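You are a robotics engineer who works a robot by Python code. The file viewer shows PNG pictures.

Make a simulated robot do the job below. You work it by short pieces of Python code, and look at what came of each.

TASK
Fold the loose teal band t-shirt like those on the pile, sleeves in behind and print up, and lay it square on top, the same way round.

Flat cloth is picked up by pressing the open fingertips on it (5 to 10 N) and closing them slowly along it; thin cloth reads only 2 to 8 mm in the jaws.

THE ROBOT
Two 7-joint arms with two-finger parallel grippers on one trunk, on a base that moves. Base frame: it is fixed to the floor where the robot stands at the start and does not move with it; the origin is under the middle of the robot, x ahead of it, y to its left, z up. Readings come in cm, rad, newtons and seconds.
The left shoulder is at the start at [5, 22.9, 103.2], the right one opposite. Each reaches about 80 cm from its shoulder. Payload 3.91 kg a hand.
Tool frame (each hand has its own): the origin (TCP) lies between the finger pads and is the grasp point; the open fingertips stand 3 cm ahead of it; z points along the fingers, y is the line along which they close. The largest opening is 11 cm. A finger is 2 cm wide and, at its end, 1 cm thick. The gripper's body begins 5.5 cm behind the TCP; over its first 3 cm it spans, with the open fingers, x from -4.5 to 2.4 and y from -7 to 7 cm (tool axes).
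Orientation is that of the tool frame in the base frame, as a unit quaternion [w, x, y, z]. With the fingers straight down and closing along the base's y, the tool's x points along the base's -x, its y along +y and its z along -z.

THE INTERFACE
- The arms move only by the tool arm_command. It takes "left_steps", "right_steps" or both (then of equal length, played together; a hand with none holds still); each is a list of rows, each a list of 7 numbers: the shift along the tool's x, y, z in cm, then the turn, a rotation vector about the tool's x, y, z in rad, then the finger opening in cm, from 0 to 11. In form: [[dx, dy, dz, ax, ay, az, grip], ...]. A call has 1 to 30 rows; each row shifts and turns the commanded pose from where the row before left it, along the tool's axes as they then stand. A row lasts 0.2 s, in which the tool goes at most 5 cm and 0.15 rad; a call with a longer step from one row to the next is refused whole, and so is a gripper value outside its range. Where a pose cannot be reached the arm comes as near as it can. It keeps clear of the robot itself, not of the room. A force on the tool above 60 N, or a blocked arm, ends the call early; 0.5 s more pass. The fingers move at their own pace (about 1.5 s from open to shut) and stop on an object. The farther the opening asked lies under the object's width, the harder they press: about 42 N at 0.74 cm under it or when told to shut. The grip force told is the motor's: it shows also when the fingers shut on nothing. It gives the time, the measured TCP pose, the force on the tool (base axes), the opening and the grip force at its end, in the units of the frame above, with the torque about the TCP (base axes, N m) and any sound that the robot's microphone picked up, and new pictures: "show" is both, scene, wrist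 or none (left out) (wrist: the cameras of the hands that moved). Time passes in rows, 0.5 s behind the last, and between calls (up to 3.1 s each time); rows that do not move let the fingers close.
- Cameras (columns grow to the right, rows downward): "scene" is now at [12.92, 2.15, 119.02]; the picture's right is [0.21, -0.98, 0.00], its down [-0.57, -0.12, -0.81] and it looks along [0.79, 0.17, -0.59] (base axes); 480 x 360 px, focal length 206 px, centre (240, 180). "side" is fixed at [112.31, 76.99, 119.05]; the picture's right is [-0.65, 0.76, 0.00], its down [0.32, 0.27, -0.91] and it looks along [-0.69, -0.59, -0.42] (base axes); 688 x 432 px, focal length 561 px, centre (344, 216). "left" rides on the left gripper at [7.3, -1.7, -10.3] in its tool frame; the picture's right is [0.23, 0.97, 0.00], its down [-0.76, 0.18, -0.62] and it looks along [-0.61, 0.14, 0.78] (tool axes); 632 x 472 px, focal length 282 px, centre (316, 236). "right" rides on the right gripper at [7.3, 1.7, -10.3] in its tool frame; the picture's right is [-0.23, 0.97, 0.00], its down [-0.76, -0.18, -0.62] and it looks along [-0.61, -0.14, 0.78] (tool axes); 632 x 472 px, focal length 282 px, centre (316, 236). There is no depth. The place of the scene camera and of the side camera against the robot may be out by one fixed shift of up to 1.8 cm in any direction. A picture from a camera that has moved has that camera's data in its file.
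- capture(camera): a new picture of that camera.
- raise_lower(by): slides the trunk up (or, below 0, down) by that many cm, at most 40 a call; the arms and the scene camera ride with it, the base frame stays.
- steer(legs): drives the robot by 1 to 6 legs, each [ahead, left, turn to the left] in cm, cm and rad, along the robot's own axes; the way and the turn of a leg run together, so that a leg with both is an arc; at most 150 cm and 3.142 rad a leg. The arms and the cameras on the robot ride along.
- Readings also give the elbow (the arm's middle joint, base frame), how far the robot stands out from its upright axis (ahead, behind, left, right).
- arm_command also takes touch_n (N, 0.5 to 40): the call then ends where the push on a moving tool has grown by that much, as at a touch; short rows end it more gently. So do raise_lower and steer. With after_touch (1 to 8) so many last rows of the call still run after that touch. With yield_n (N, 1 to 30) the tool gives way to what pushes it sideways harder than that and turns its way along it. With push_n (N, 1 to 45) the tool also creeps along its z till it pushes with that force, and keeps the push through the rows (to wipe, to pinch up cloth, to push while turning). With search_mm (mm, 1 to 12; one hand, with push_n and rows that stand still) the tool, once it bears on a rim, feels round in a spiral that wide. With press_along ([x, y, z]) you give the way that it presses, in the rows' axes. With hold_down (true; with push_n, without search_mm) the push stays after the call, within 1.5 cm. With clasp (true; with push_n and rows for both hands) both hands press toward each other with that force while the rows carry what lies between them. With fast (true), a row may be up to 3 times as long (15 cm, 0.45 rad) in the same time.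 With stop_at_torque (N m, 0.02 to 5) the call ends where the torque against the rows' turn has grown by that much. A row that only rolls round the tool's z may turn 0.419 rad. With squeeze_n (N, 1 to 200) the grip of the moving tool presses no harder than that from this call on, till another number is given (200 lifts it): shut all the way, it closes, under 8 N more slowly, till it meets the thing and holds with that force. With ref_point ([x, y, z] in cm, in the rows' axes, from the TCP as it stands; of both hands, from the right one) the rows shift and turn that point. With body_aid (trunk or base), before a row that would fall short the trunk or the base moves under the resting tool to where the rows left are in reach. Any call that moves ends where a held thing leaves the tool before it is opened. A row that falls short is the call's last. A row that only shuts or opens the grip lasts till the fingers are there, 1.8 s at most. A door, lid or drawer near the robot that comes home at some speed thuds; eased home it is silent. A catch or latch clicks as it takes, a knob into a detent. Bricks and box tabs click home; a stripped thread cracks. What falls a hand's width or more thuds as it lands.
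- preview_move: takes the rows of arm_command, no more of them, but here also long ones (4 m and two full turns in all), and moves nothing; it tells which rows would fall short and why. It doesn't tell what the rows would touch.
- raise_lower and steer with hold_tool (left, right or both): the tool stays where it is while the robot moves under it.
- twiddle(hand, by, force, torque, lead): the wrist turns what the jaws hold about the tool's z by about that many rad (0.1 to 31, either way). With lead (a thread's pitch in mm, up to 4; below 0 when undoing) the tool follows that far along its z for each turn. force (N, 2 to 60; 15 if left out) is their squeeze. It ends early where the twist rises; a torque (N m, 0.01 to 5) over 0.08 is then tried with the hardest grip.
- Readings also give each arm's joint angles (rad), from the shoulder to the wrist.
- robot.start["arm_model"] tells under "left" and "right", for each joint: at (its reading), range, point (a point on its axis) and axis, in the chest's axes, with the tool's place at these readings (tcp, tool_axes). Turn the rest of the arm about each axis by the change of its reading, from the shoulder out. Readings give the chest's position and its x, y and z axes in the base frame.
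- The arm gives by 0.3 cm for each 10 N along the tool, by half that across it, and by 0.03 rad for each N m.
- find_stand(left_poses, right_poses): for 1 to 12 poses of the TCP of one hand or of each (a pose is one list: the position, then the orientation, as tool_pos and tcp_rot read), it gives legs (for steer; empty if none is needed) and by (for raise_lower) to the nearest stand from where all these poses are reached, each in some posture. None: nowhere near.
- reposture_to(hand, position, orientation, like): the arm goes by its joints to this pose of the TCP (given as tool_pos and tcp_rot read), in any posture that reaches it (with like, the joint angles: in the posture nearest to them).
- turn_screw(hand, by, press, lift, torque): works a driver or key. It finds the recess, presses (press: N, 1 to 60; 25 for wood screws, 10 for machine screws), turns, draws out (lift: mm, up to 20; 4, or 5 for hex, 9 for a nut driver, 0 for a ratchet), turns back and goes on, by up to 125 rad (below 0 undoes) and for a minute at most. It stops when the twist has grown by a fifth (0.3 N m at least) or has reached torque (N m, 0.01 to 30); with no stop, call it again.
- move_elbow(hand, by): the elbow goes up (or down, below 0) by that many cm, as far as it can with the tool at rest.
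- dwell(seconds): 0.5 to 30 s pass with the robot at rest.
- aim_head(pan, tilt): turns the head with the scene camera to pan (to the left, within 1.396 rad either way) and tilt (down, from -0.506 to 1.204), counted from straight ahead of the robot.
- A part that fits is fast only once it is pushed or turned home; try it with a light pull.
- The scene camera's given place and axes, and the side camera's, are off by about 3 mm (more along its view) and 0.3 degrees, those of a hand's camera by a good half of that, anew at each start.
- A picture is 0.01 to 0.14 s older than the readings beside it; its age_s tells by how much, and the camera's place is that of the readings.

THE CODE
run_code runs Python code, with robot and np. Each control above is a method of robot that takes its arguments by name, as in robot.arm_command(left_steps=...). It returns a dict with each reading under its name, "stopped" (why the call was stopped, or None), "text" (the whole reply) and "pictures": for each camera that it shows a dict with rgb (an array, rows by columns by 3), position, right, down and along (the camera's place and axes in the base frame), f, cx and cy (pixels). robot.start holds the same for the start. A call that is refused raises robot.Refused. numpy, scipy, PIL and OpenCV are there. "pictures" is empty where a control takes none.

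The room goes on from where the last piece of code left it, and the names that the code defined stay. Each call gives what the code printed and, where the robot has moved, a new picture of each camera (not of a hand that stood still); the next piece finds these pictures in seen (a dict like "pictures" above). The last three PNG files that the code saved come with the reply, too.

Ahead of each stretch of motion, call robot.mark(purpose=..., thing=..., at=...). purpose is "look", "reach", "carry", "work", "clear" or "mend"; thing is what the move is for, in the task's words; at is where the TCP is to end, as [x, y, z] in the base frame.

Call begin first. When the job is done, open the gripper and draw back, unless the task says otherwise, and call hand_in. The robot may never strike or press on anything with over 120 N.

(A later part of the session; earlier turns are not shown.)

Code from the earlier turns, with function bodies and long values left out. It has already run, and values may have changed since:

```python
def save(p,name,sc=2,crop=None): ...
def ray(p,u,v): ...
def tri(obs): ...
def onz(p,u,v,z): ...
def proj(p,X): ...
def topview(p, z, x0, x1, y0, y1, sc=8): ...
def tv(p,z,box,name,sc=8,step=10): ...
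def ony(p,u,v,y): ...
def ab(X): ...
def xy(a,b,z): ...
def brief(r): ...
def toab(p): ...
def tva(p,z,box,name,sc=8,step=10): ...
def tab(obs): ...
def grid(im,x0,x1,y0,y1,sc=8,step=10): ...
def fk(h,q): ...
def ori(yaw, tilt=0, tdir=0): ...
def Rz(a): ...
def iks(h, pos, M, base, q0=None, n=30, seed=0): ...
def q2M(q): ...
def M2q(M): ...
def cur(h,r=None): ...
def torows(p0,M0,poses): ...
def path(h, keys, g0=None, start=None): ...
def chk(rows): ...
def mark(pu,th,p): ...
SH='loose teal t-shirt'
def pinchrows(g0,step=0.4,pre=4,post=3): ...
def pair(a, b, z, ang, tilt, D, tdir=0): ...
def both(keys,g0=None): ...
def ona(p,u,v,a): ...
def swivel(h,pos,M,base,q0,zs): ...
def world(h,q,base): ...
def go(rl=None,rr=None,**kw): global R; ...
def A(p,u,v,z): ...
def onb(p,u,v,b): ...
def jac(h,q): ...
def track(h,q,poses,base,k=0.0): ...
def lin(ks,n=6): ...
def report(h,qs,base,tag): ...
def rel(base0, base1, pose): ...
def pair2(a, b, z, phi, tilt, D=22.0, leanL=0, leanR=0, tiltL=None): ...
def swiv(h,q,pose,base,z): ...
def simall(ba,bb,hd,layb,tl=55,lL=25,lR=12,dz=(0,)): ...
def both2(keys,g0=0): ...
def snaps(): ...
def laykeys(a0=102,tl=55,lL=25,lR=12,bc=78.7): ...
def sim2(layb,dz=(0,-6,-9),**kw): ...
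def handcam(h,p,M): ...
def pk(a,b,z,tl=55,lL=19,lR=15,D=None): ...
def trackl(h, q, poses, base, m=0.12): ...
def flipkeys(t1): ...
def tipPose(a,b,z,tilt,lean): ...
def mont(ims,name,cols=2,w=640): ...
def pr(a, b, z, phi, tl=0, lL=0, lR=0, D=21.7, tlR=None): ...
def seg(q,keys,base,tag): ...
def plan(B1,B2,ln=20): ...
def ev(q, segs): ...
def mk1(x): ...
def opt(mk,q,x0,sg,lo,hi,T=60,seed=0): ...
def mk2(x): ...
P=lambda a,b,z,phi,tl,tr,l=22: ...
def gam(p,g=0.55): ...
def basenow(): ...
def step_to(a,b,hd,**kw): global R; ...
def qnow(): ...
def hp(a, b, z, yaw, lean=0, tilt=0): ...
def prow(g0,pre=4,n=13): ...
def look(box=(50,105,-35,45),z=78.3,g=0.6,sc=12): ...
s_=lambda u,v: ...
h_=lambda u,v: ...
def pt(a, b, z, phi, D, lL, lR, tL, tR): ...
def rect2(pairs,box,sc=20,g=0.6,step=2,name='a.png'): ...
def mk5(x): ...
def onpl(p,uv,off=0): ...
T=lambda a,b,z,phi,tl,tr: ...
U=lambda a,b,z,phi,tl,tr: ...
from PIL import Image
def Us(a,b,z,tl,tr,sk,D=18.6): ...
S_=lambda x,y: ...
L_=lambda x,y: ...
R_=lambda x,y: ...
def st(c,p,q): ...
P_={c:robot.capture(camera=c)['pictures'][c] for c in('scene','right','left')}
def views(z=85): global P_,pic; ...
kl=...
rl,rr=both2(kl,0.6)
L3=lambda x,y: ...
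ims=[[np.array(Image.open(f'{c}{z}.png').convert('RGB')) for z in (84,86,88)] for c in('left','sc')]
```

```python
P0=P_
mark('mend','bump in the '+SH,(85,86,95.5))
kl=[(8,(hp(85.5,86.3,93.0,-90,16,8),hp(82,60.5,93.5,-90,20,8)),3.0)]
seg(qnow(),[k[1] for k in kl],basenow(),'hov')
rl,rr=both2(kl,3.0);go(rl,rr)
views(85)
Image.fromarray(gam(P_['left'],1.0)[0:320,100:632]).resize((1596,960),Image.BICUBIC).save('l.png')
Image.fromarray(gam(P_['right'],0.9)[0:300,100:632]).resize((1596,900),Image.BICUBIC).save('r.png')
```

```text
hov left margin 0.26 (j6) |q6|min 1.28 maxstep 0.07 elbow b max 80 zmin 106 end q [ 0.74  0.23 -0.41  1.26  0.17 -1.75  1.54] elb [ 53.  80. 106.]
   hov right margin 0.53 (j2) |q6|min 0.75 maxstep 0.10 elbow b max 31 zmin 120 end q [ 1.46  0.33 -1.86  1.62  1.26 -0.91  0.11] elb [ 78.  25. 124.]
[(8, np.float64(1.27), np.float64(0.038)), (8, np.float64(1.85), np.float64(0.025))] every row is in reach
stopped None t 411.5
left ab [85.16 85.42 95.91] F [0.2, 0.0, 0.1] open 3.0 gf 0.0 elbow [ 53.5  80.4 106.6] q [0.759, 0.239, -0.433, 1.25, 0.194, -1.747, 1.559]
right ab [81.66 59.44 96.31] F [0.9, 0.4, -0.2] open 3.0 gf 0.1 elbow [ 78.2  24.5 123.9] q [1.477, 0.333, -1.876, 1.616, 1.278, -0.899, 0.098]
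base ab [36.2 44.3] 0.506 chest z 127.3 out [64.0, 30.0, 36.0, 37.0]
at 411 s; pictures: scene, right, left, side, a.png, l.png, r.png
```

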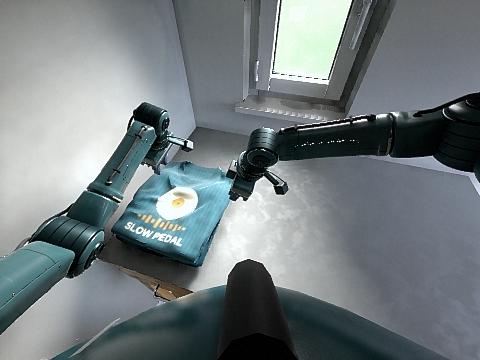

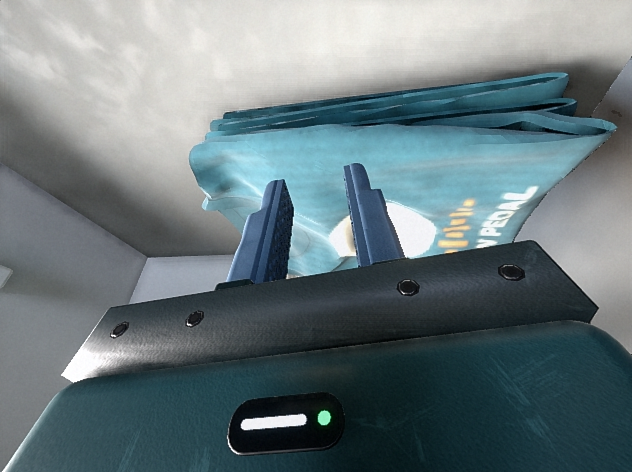

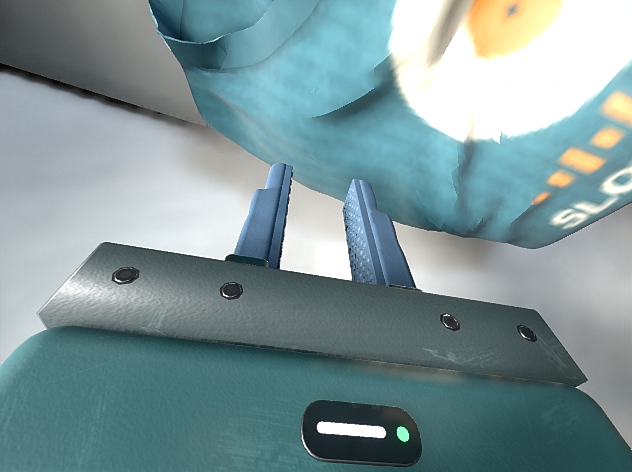

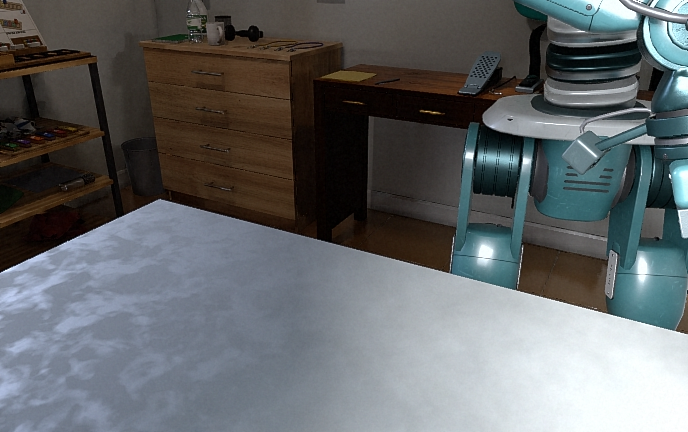

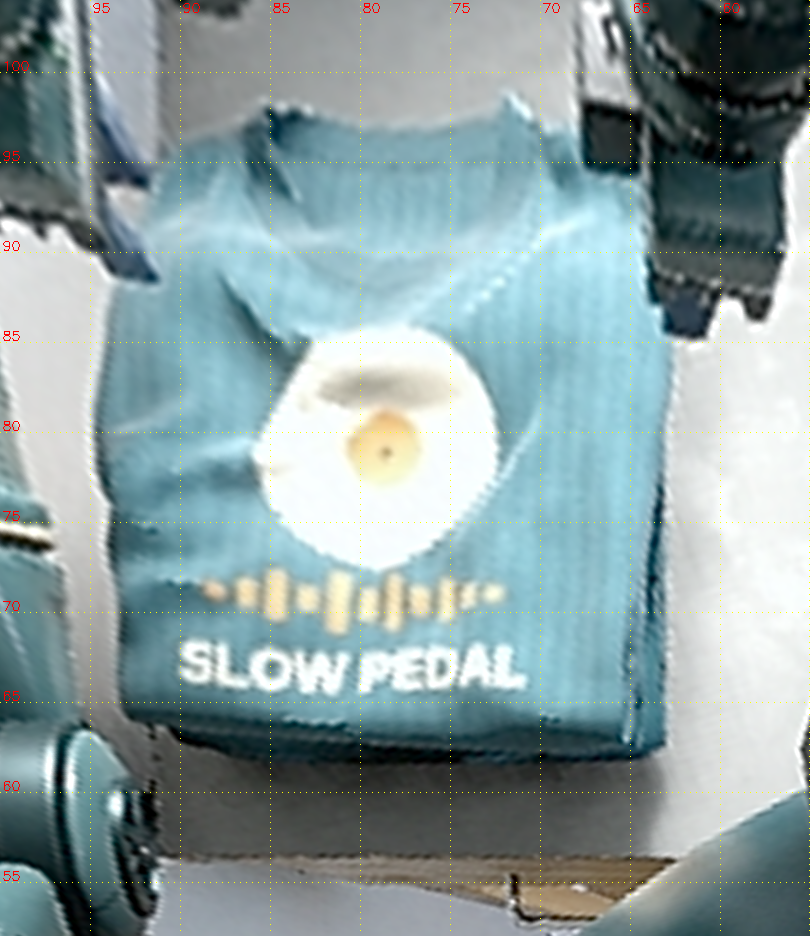

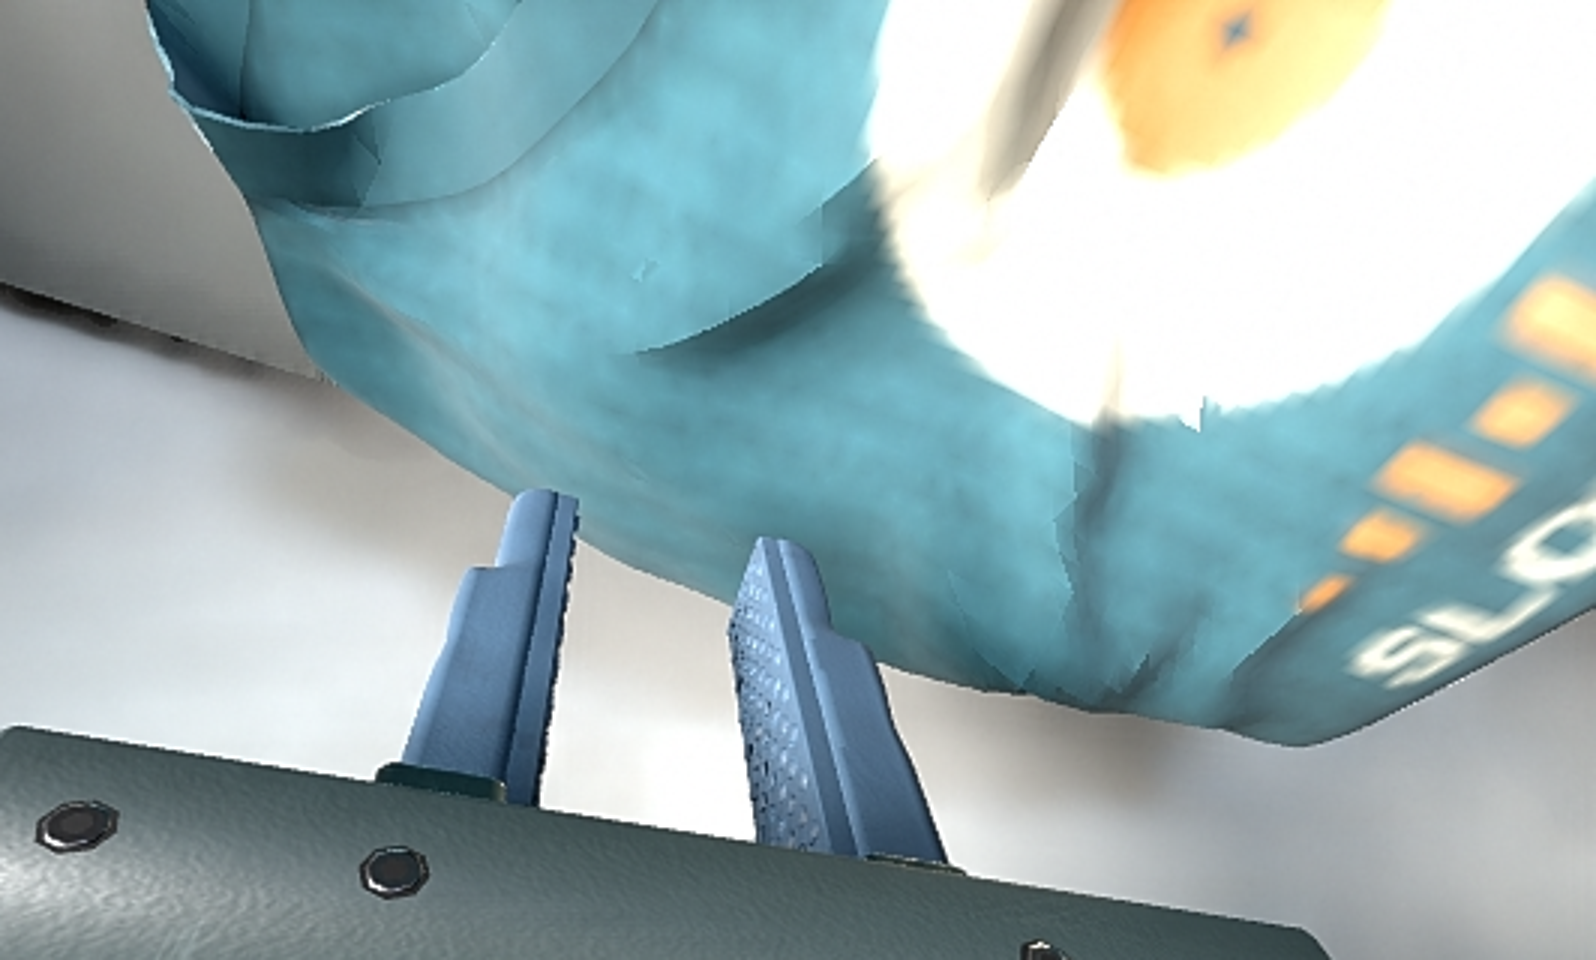

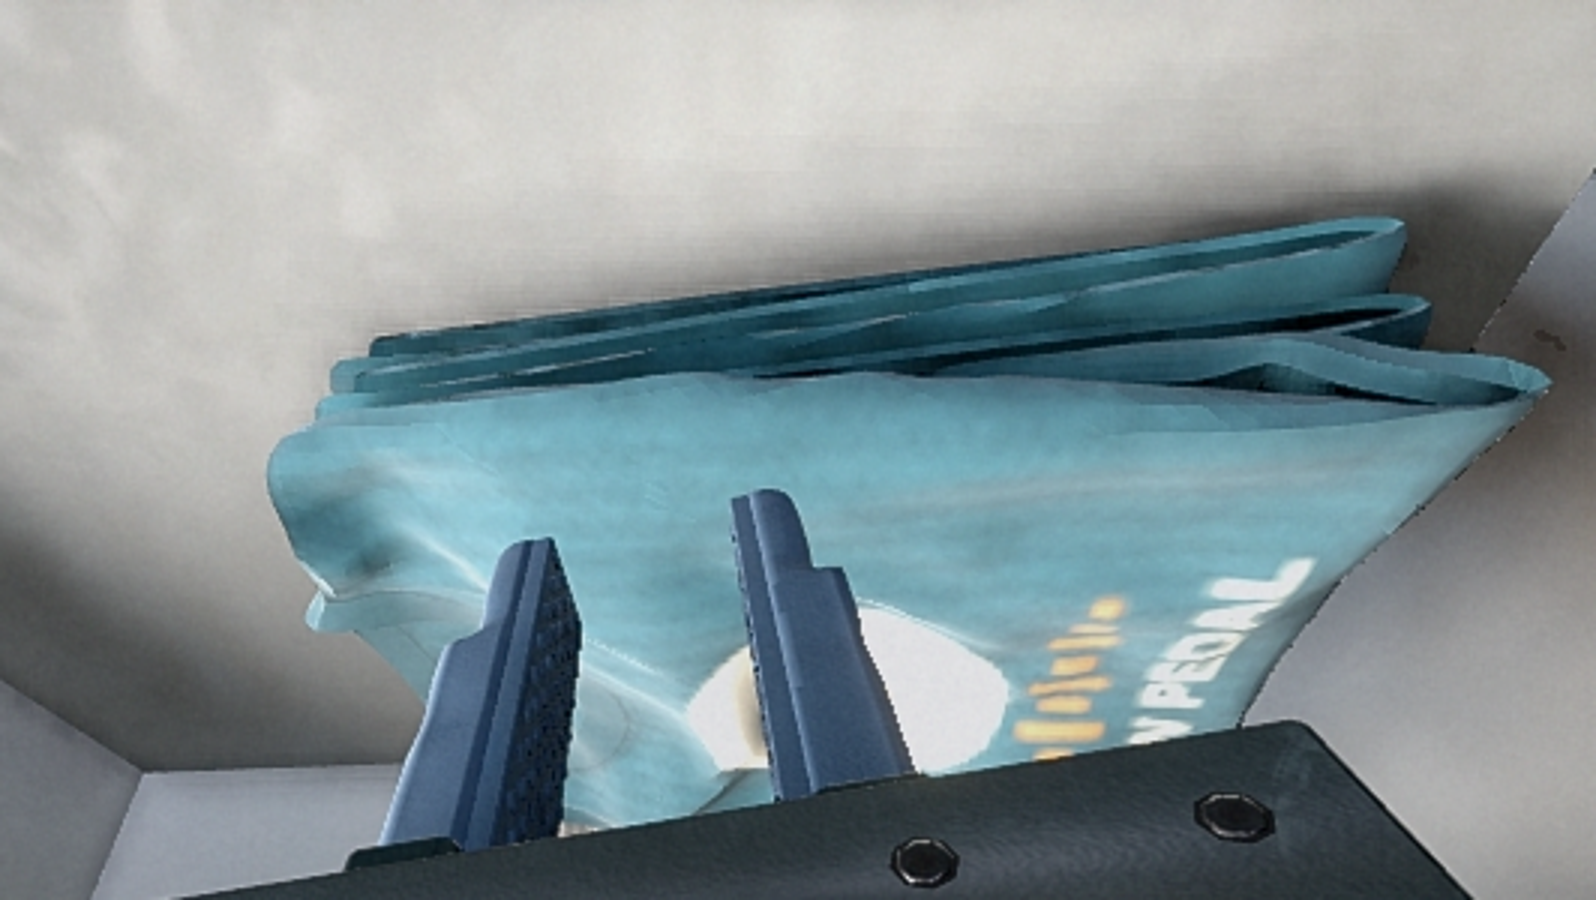

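```python
La=lambda x,y:(P0['left'],160+x/3,y/3)
Lb=lambda x,y:(P_['left'],100+x/3,y/3)
print('mark',tab([La(1085,557),Lb(643,270)]))
print('crease end',tab([La(1030,648),Lb(640,352)]))
print('crease mid',tab([La(1370,610),Lb(822,265)]))
print('neck base',tab([La(585,365),Lb(248,200)]))
print('band notch',tab([La(745,345),Lb(381,163)]))
print('print',tab([Lb(1238,30),S_(688,514)]))
print('bar L',tab([Lb(1325,595),S_(415,600)]))
import cv2
def warp(p,z,box,sc=10):
    q=toab(p);aa=np.arange(box[1],box[0],-1/sc);bb=np.arange(box[3],box[2],-1/sc)
    Bm,Am=np.meshgrid(bb,aa);X=np.stack([Am,Bm,np.full_like(Am,z)],-1)-np.array(q['position'])
    d=X@np.array(q['along']);u=q['cx']+q['f']*(X@np.array(q['right']))/d;v=q['cy']+q['f']*(X@np.array(q['down']))/d
    g=np.asarray(p['rgb']).astype(np.float32)[...,0]
    return cv2.remap(g,u.astype(np.float32)-.5,v.astype(np.float32)-.5,cv2.INTER_LINEAR,borderValue=np.nan)
box=(76,98,78,94);zs=np.arange(82.5,90.1,0.2);C=[]
for z in zs:
    w=[warp(p,z,box) for p in(P0['left'],P_['left'])]
    w=[cv2.GaussianBlur(x,(0,0),1.0)-cv2.GaussianBlur(x,(0,0),4) for x in w]
    G=lambda x:cv2.GaussianBlur(x,(25,25),6)
    C.append(G(w[0]*w[1])/np.sqrt(G(w[0]**2)*G(w[1]**2)+1e-6))
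C=np.nan_to_num(np.array(C),nan=-1);Z=zs[C.argmax(0)];Cm=C.max(0)
print('     ',' '.join('%5d'%b for b in range(93,78,-1)))
for a in range(96,77,-1):
    print('%5d'%a,' '.join(('%5.1f'%Z[int((98-a)*10),int((94-b)*10)]) if Cm[int((98-a)*10),int((94-b)*10)]>0.55 else '    .' for b in range(93,78,-1)))
```

```text
mark (array([87.31, 84.31, 86.86]), array([0., 0.]))
crease end (array([86.96, 85.77, 87.45]), array([0.07, 0.07]))
crease mid (array([83.94, 83.11, 86.79]), array([0.03, 0.03]))
neck base (array([96.46, 86.35, 85.48]), array([0.02, 0.02]))
band notch (array([93.89, 85.27, 84.06]), array([0.02, 0.02]))
print (array([78.77, 78.36, 85.21]), array([0.07, 0.07]))
bar L (array([70.19, 86.42, 87.18]), array([0.05, 0.05]))
         93    92    91    90    89    88    87    86    85    84    83    82    81    80    79
   96  83.5     .     .  85.1  85.3  85.3  85.3  85.7     .     .     .     .     .     .     .
   95     .     .     .  84.9  85.3  85.3  85.3  85.5     .     .     .     .     .     .     .
   94     .     .     .  84.1  84.7  84.7  84.9  84.7     .     .     .     .     .     .     .
   93     .  83.5  84.3  84.5  84.9  84.9  85.1  84.5     .     .     .     .     .     .     .
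   92     .  83.5  84.3  84.9  85.1  85.3  85.5  84.7     .     .     .     .     .     .     .
   91     .  84.3  85.3  84.9  85.3  85.9  86.1  84.9  85.1     .     .     .     .     .     .
   90  84.1  85.9  86.7  87.3  88.3  86.3  86.9  85.9  85.3     .     .     .     .     .     .
   89     .     .  84.5  85.5  86.5  87.1  87.5  86.9  86.9  86.5     .     .     .     .     .
   88     .     .     .  85.7  86.7  87.7  87.5  87.5  86.9     .     .     .     .     .     .
   87  85.3  84.1  85.1  86.1  87.3  88.1  87.5  87.7     .     .     .     .     .     .     .
   86  86.1  86.5  86.9  87.9  87.7  88.7  87.3  87.1     .     .     .     .     .     .     .
   85  86.5  86.5  86.9  87.9  88.7  89.7  87.3     .     .     .     .     .     .     .     .
   84  86.5  87.1  87.7  88.5     .  87.5     .     .     .     .     .     .     .     .     .
   83  85.9  87.3     .     .     .     .     .     .     .     .     .     .     .     .     .
   82     .     .     .     .     .     .     .     .     .     .     .     .     .     .     .
   81     .     .     .     .     .     .     .     .     .     .     .     .     .     .     .
   80     .     .     .     .     .     .     .     .     .     .     .     .     .     .     .
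   79     .     .     .     .     .     .     .     .     .     .     .     .     .     .     .
   78     .     .     .     .     .     .     .     .     .     .     .     .     .     .     .
at 411 s; pictures: none, as the robot has not moved
```

```python
P1=P_
mark('mend','bump in the '+SH,(85.3,86.8,87.5))
rl=path('left',[(3,*hp(85.6,87.3,89.3,-90,12,3),3.6)],3.0)
st_=(*hp(85.6,87.3,89.3,-90,12,3),3.6)
rl+=path('left',[(8,*hp(85.6,87.3,84.4,-90,12,3),3.6)],3.6,start=st_)
M=st_[1];up=M.T@np.array([0,0,2.0])
back=[[0,0,0,0,0,0,3.6]]+[[*map(float,up),0,0,0,3.6]]*4
print(robot.preview_move(left_steps=rl)['text'])
R=robot.arm_command(left_steps=rl+back,touch_n=4,after_touch=5);brief(R);print(R['text'][:600])
views(85)
Image.fromarray(gam(P_['left'],1.0)[0:320,100:632]).resize((1596,960),Image.BICUBIC).save('l.png')
```

```text
every row is in reach
stopped None t 417.1
left ab [85.47 86.72 95.96] F [-0.1, -0.2, -0.4] open 3.6 gf 0.1 elbow [ 55.2  80.4 108.2] q [0.834, 0.218, -0.38, 1.101, 0.234, -1.773, 1.477]
right ab [81.66 59.43 96.31] F [0.8, 0.3, -0.1] open 3.0 gf 0.0 elbow [ 78.2  24.5 123.9] q [1.477, 0.333, -1.876, 1.616, 1.279, -0.899, 0.096]
base ab [36.2 44.3] 0.506 chest z 127.31 out [65.0, 30.0, 35.0, 37.0]
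time_s: 417.1
left_tool_pos: [65.52, 102.63, 95.96]
left_tcp_rot: [-0.085, 0.776, -0.621, -0.063]
left_force: [-0.1, -0.2, -0.4]
left_ft_torque: [0.02, -0.01, 0.03]
left_opening: 3.6
left_gripper_force: 0.1
left_joint angles: [0.834, 0.218, -0.38, 1.101, 0.234, -1.773, 1.477]
left_elbow: [37.2, 90.1, 108.19]
right_tool_pos: [67.48, 75.15, 96.31]
right_tcp_rot: [-0.163, 0.772, -0.607, -0.093]
right_force: [0.8, 0.3, -0.1]
right_ft_torque: [-0.01, 0.1, 0.04]
right_opening: 3.0
right_gripper_force: 0.0
right_joint angles: [1.477, 0.333, -1.876, 1.616, 1.279, -0.899, 0.096]
right_elbow: [71.42, 40
at 417 s; pictures: scene, left, side, s.png, a.png, l.png
```

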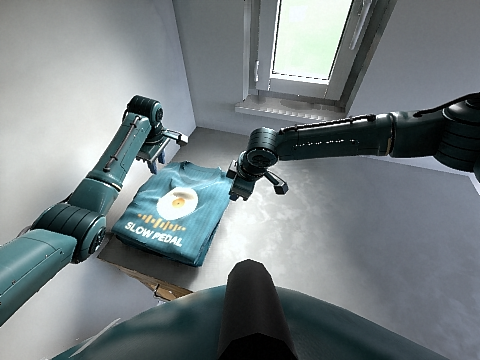

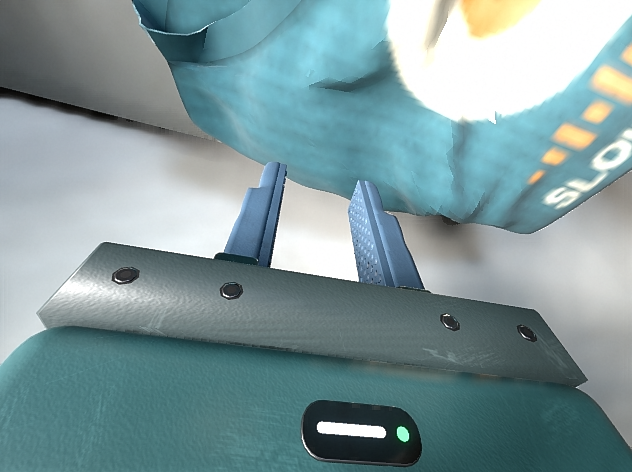

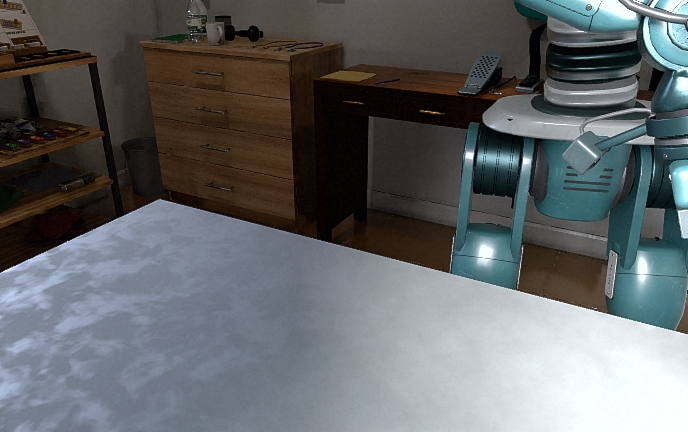

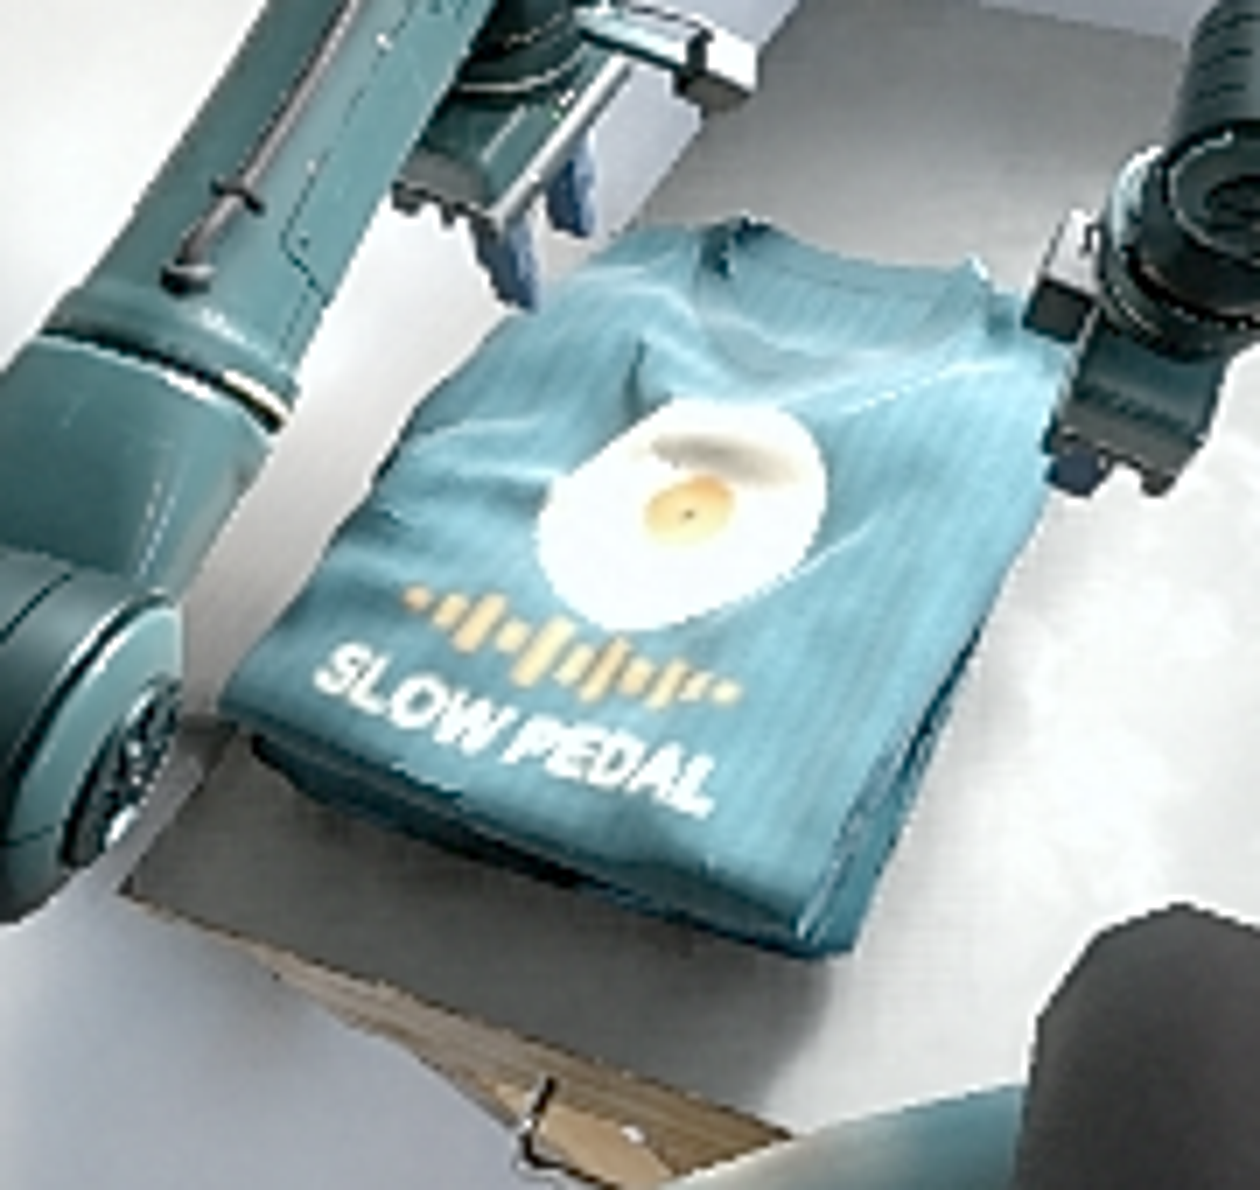

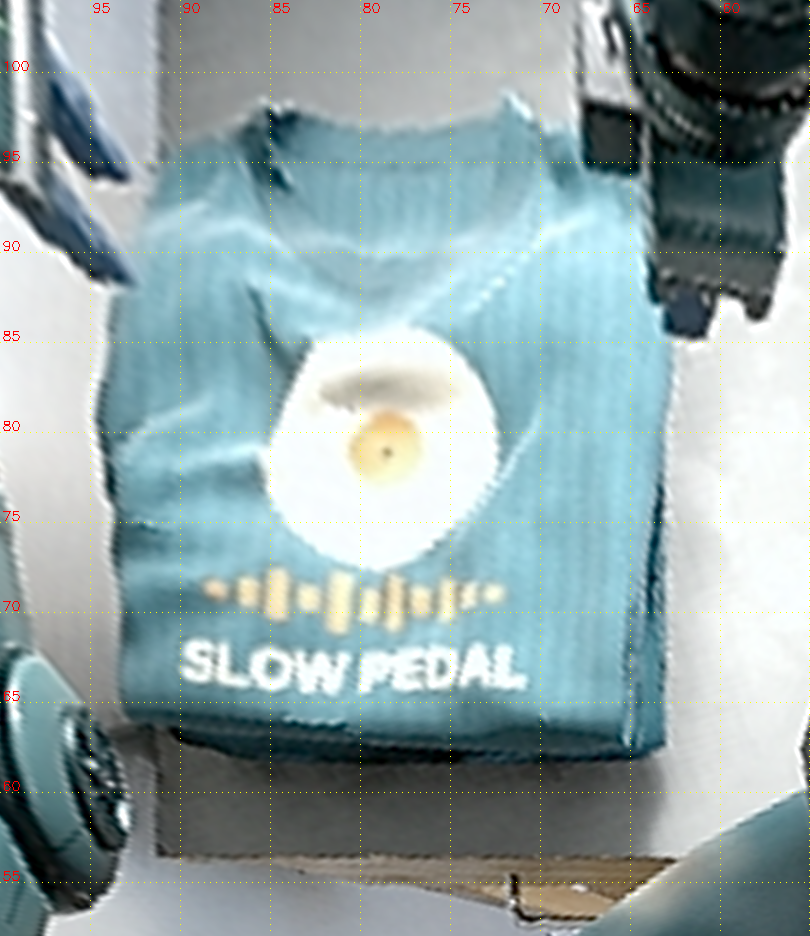

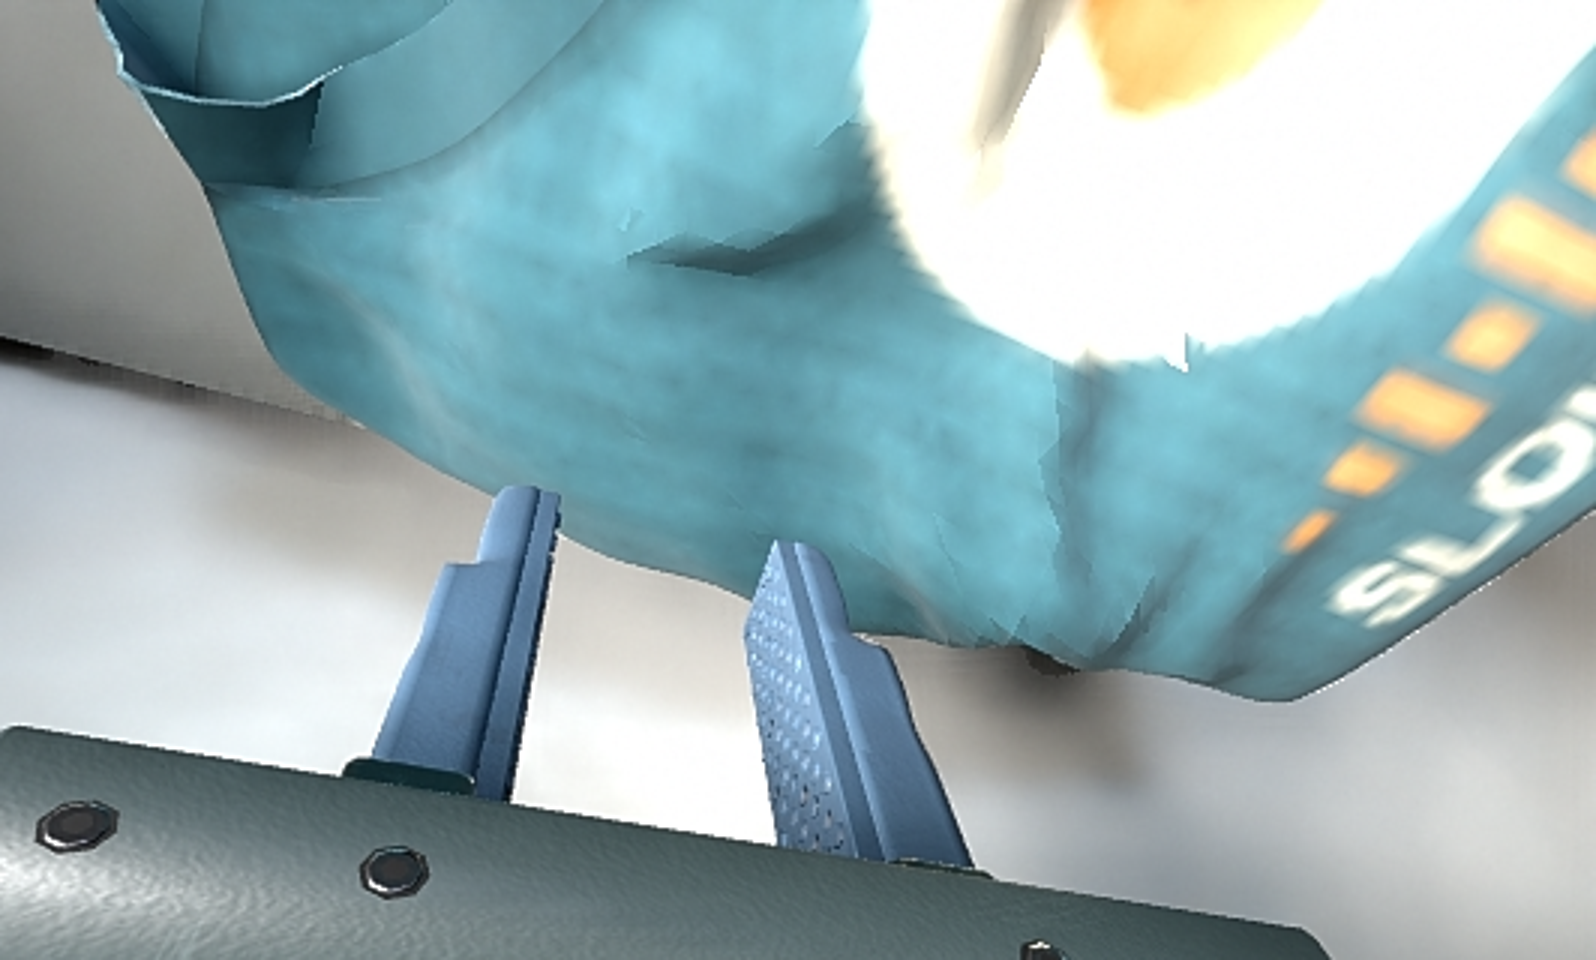

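```python
def avg(c,n=6):
    ps=[robot.capture(camera=c)['pictures'][c] for _ in range(n)]
    q=dict(ps[0]);q['rgb']=np.mean([np.asarray(p['rgb'],float) for p in ps],0).astype(np.uint8);return q
pl=avg('left');ps=avg('scene')
Image.fromarray(gam(pl,0.6)[170:280,370:560]).resize((1520,880),Image.BICUBIC).save('l.png')
Image.fromarray(gam(P1['left'],0.6)[185:295,370:560]).resize((1520,880),Image.BICUBIC).save('l0.png')
Image.fromarray(gam(ps,0.7)[165:250,100:170]).resize((980,1190),Image.BICUBIC).save('s.png')
for z in (78,80,82,84,86): print(z,A(pl,100+1050/3,672/3,z),A(pl,100+1030/3,648/3,z),A(ps,80+380/7,130+470/7,z))
print(np.round(toab(pl)['position'],1),np.round(toab(ps)['position'],1))
print('wall shadow',onb(pl,100+1080/3,700/3,97.1),onb(pl,100+1120/3,770/3,97.1))
```

```text
78 [ 66.1 100.1  78. ] [67.7 99.1 78. ] [80.6 99.8 78. ]
80 [67.6 98.4 80. ] [69.1 97.4 80. ] [79.5 98.1 80. ]
82 [69.2 96.7 82. ] [70.5 95.8 82. ] [78.5 96.5 82. ]
84 [70.7 95.  84. ] [72.  94.2 84. ] [77.4 94.8 84. ]
86 [72.3 93.3 86. ] [73.4 92.6 86. ] [76.4 93.2 86. ]
[ 86.7  77.4 104.7] [ 47.4  47.8 141. ]
wall shadow [67.9 97.1 82.6] [67.1 97.1 85.7]
at 417 s; pictures: l.png, l0.png, s.png
```

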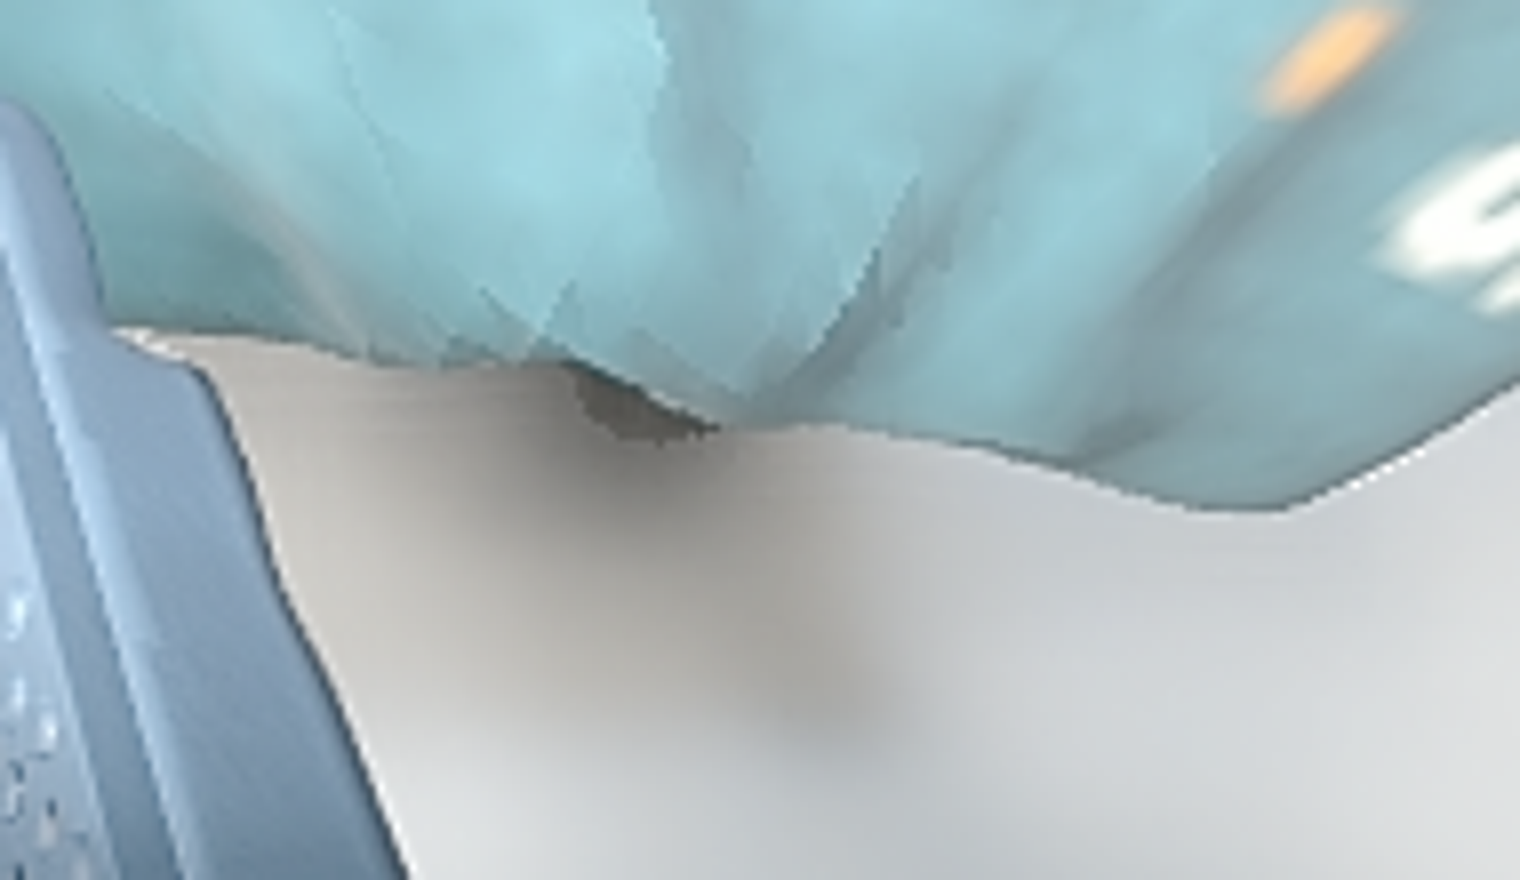

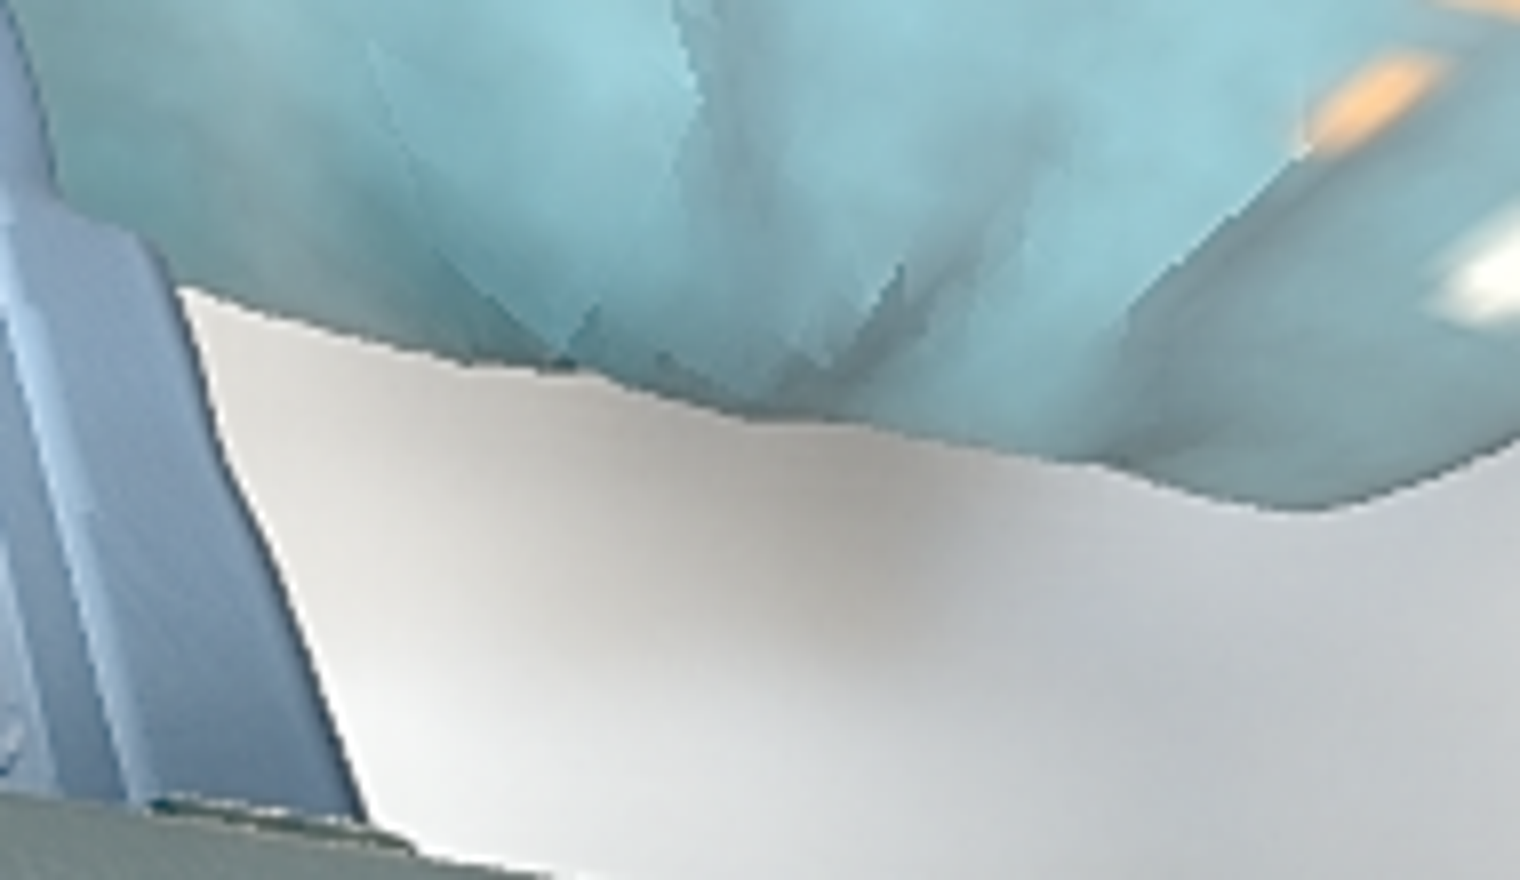

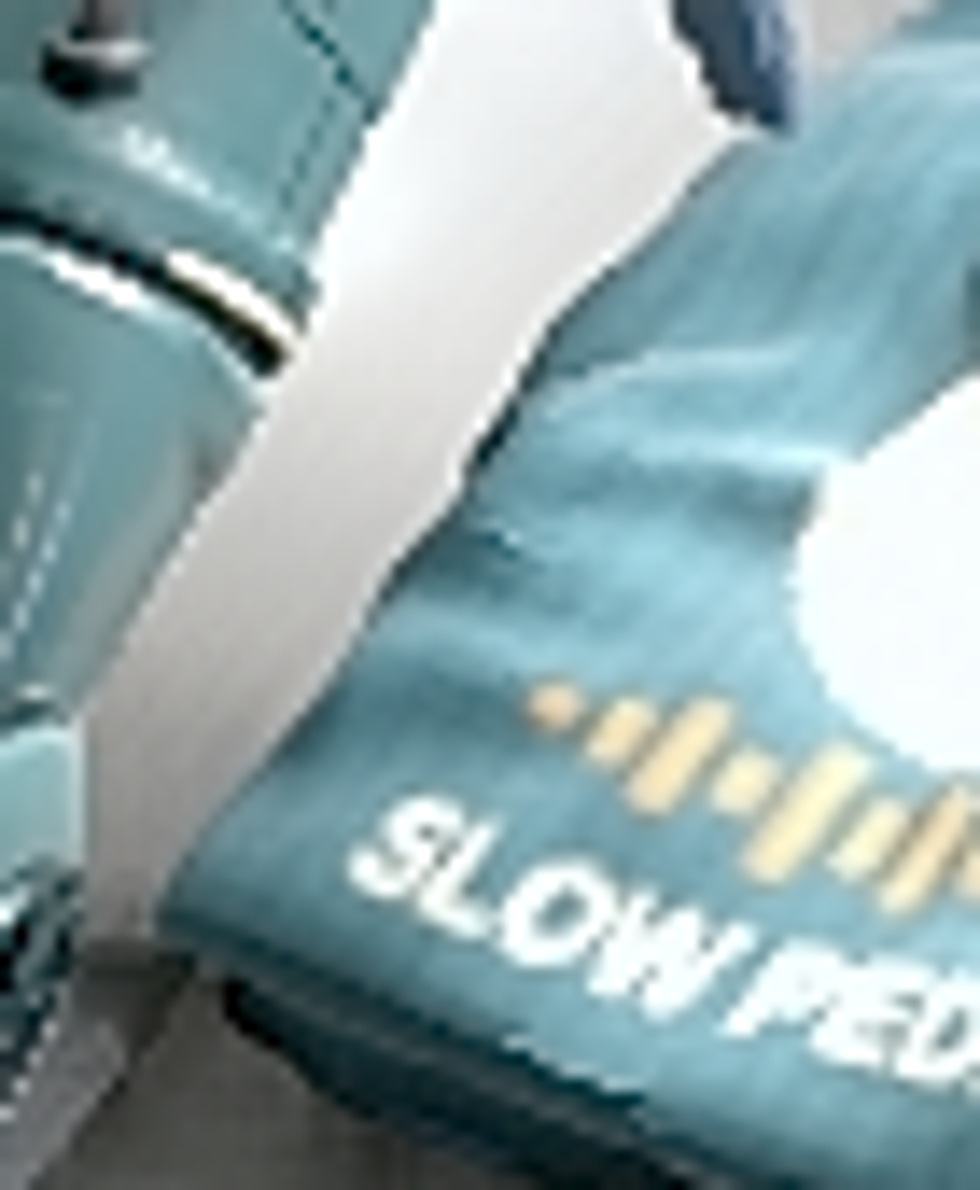

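```python
print(np.asarray(pl['rgb'])[217:224,447:453].reshape(-1,3).mean(0),np.asarray(pl['rgb'])[228:236,447:453].reshape(-1,3).mean(0))
P2=dict(P_);P2['left']=pl
mark('clear',SH,(72.5,88,97))
rl=path('left',[(6,*hp(73,88.3,93.8,-90,8,12),4.5)],3.6)
qs=trackl('left',qnow()[0],lin([world('left',qnow()[0],basenow())[:2],hp(73,88.3,93.8,-90,8,12)],8),basenow());report('left',qs,basenow(),'back')
go(rl,None)
views(85)
Image.fromarray(gam(P_['left'],0.9)[0:320,100:632]).resize((1596,960),Image.BICUBIC).save('l.png')
```

```text
[52.19047619 59.         58.42857143] [85.0625     84.20833333 80.58333333]
   back left margin 0.13 (j6) |q6|min 1.80 maxstep 0.11 elbow b max 83 zmin 102 end q [ 0.36  0.44 -0.14  1.83  0.4  -1.88  1.5 ] elb [ 42.  83. 102.]
[(6, np.float64(2.19), np.float64(0.028))] every row is in reach
stopped None t 418.9
left ab [72.36 87.75 96.65] F [0.2, 0.1, 0.0] open 4.38 gf 0.0 elbow [ 41.6  83.6 101.7] q [0.356, 0.445, -0.145, 1.833, 0.401, -1.873, 1.515]
right ab [81.68 59.42 96.28] F [0.9, 0.1, -0.3] open 3.0 gf 0.1 elbow [ 78.2  24.4 123.9] q [1.477, 0.333, -1.876, 1.616, 1.279, -0.899, 0.096]
base ab [36.2 44.3] 0.506 chest z 127.31 out [53.0, 30.0, 43.0, 37.0]
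at 419 s; pictures: scene, left, side, s.png, a.png, l.png
```

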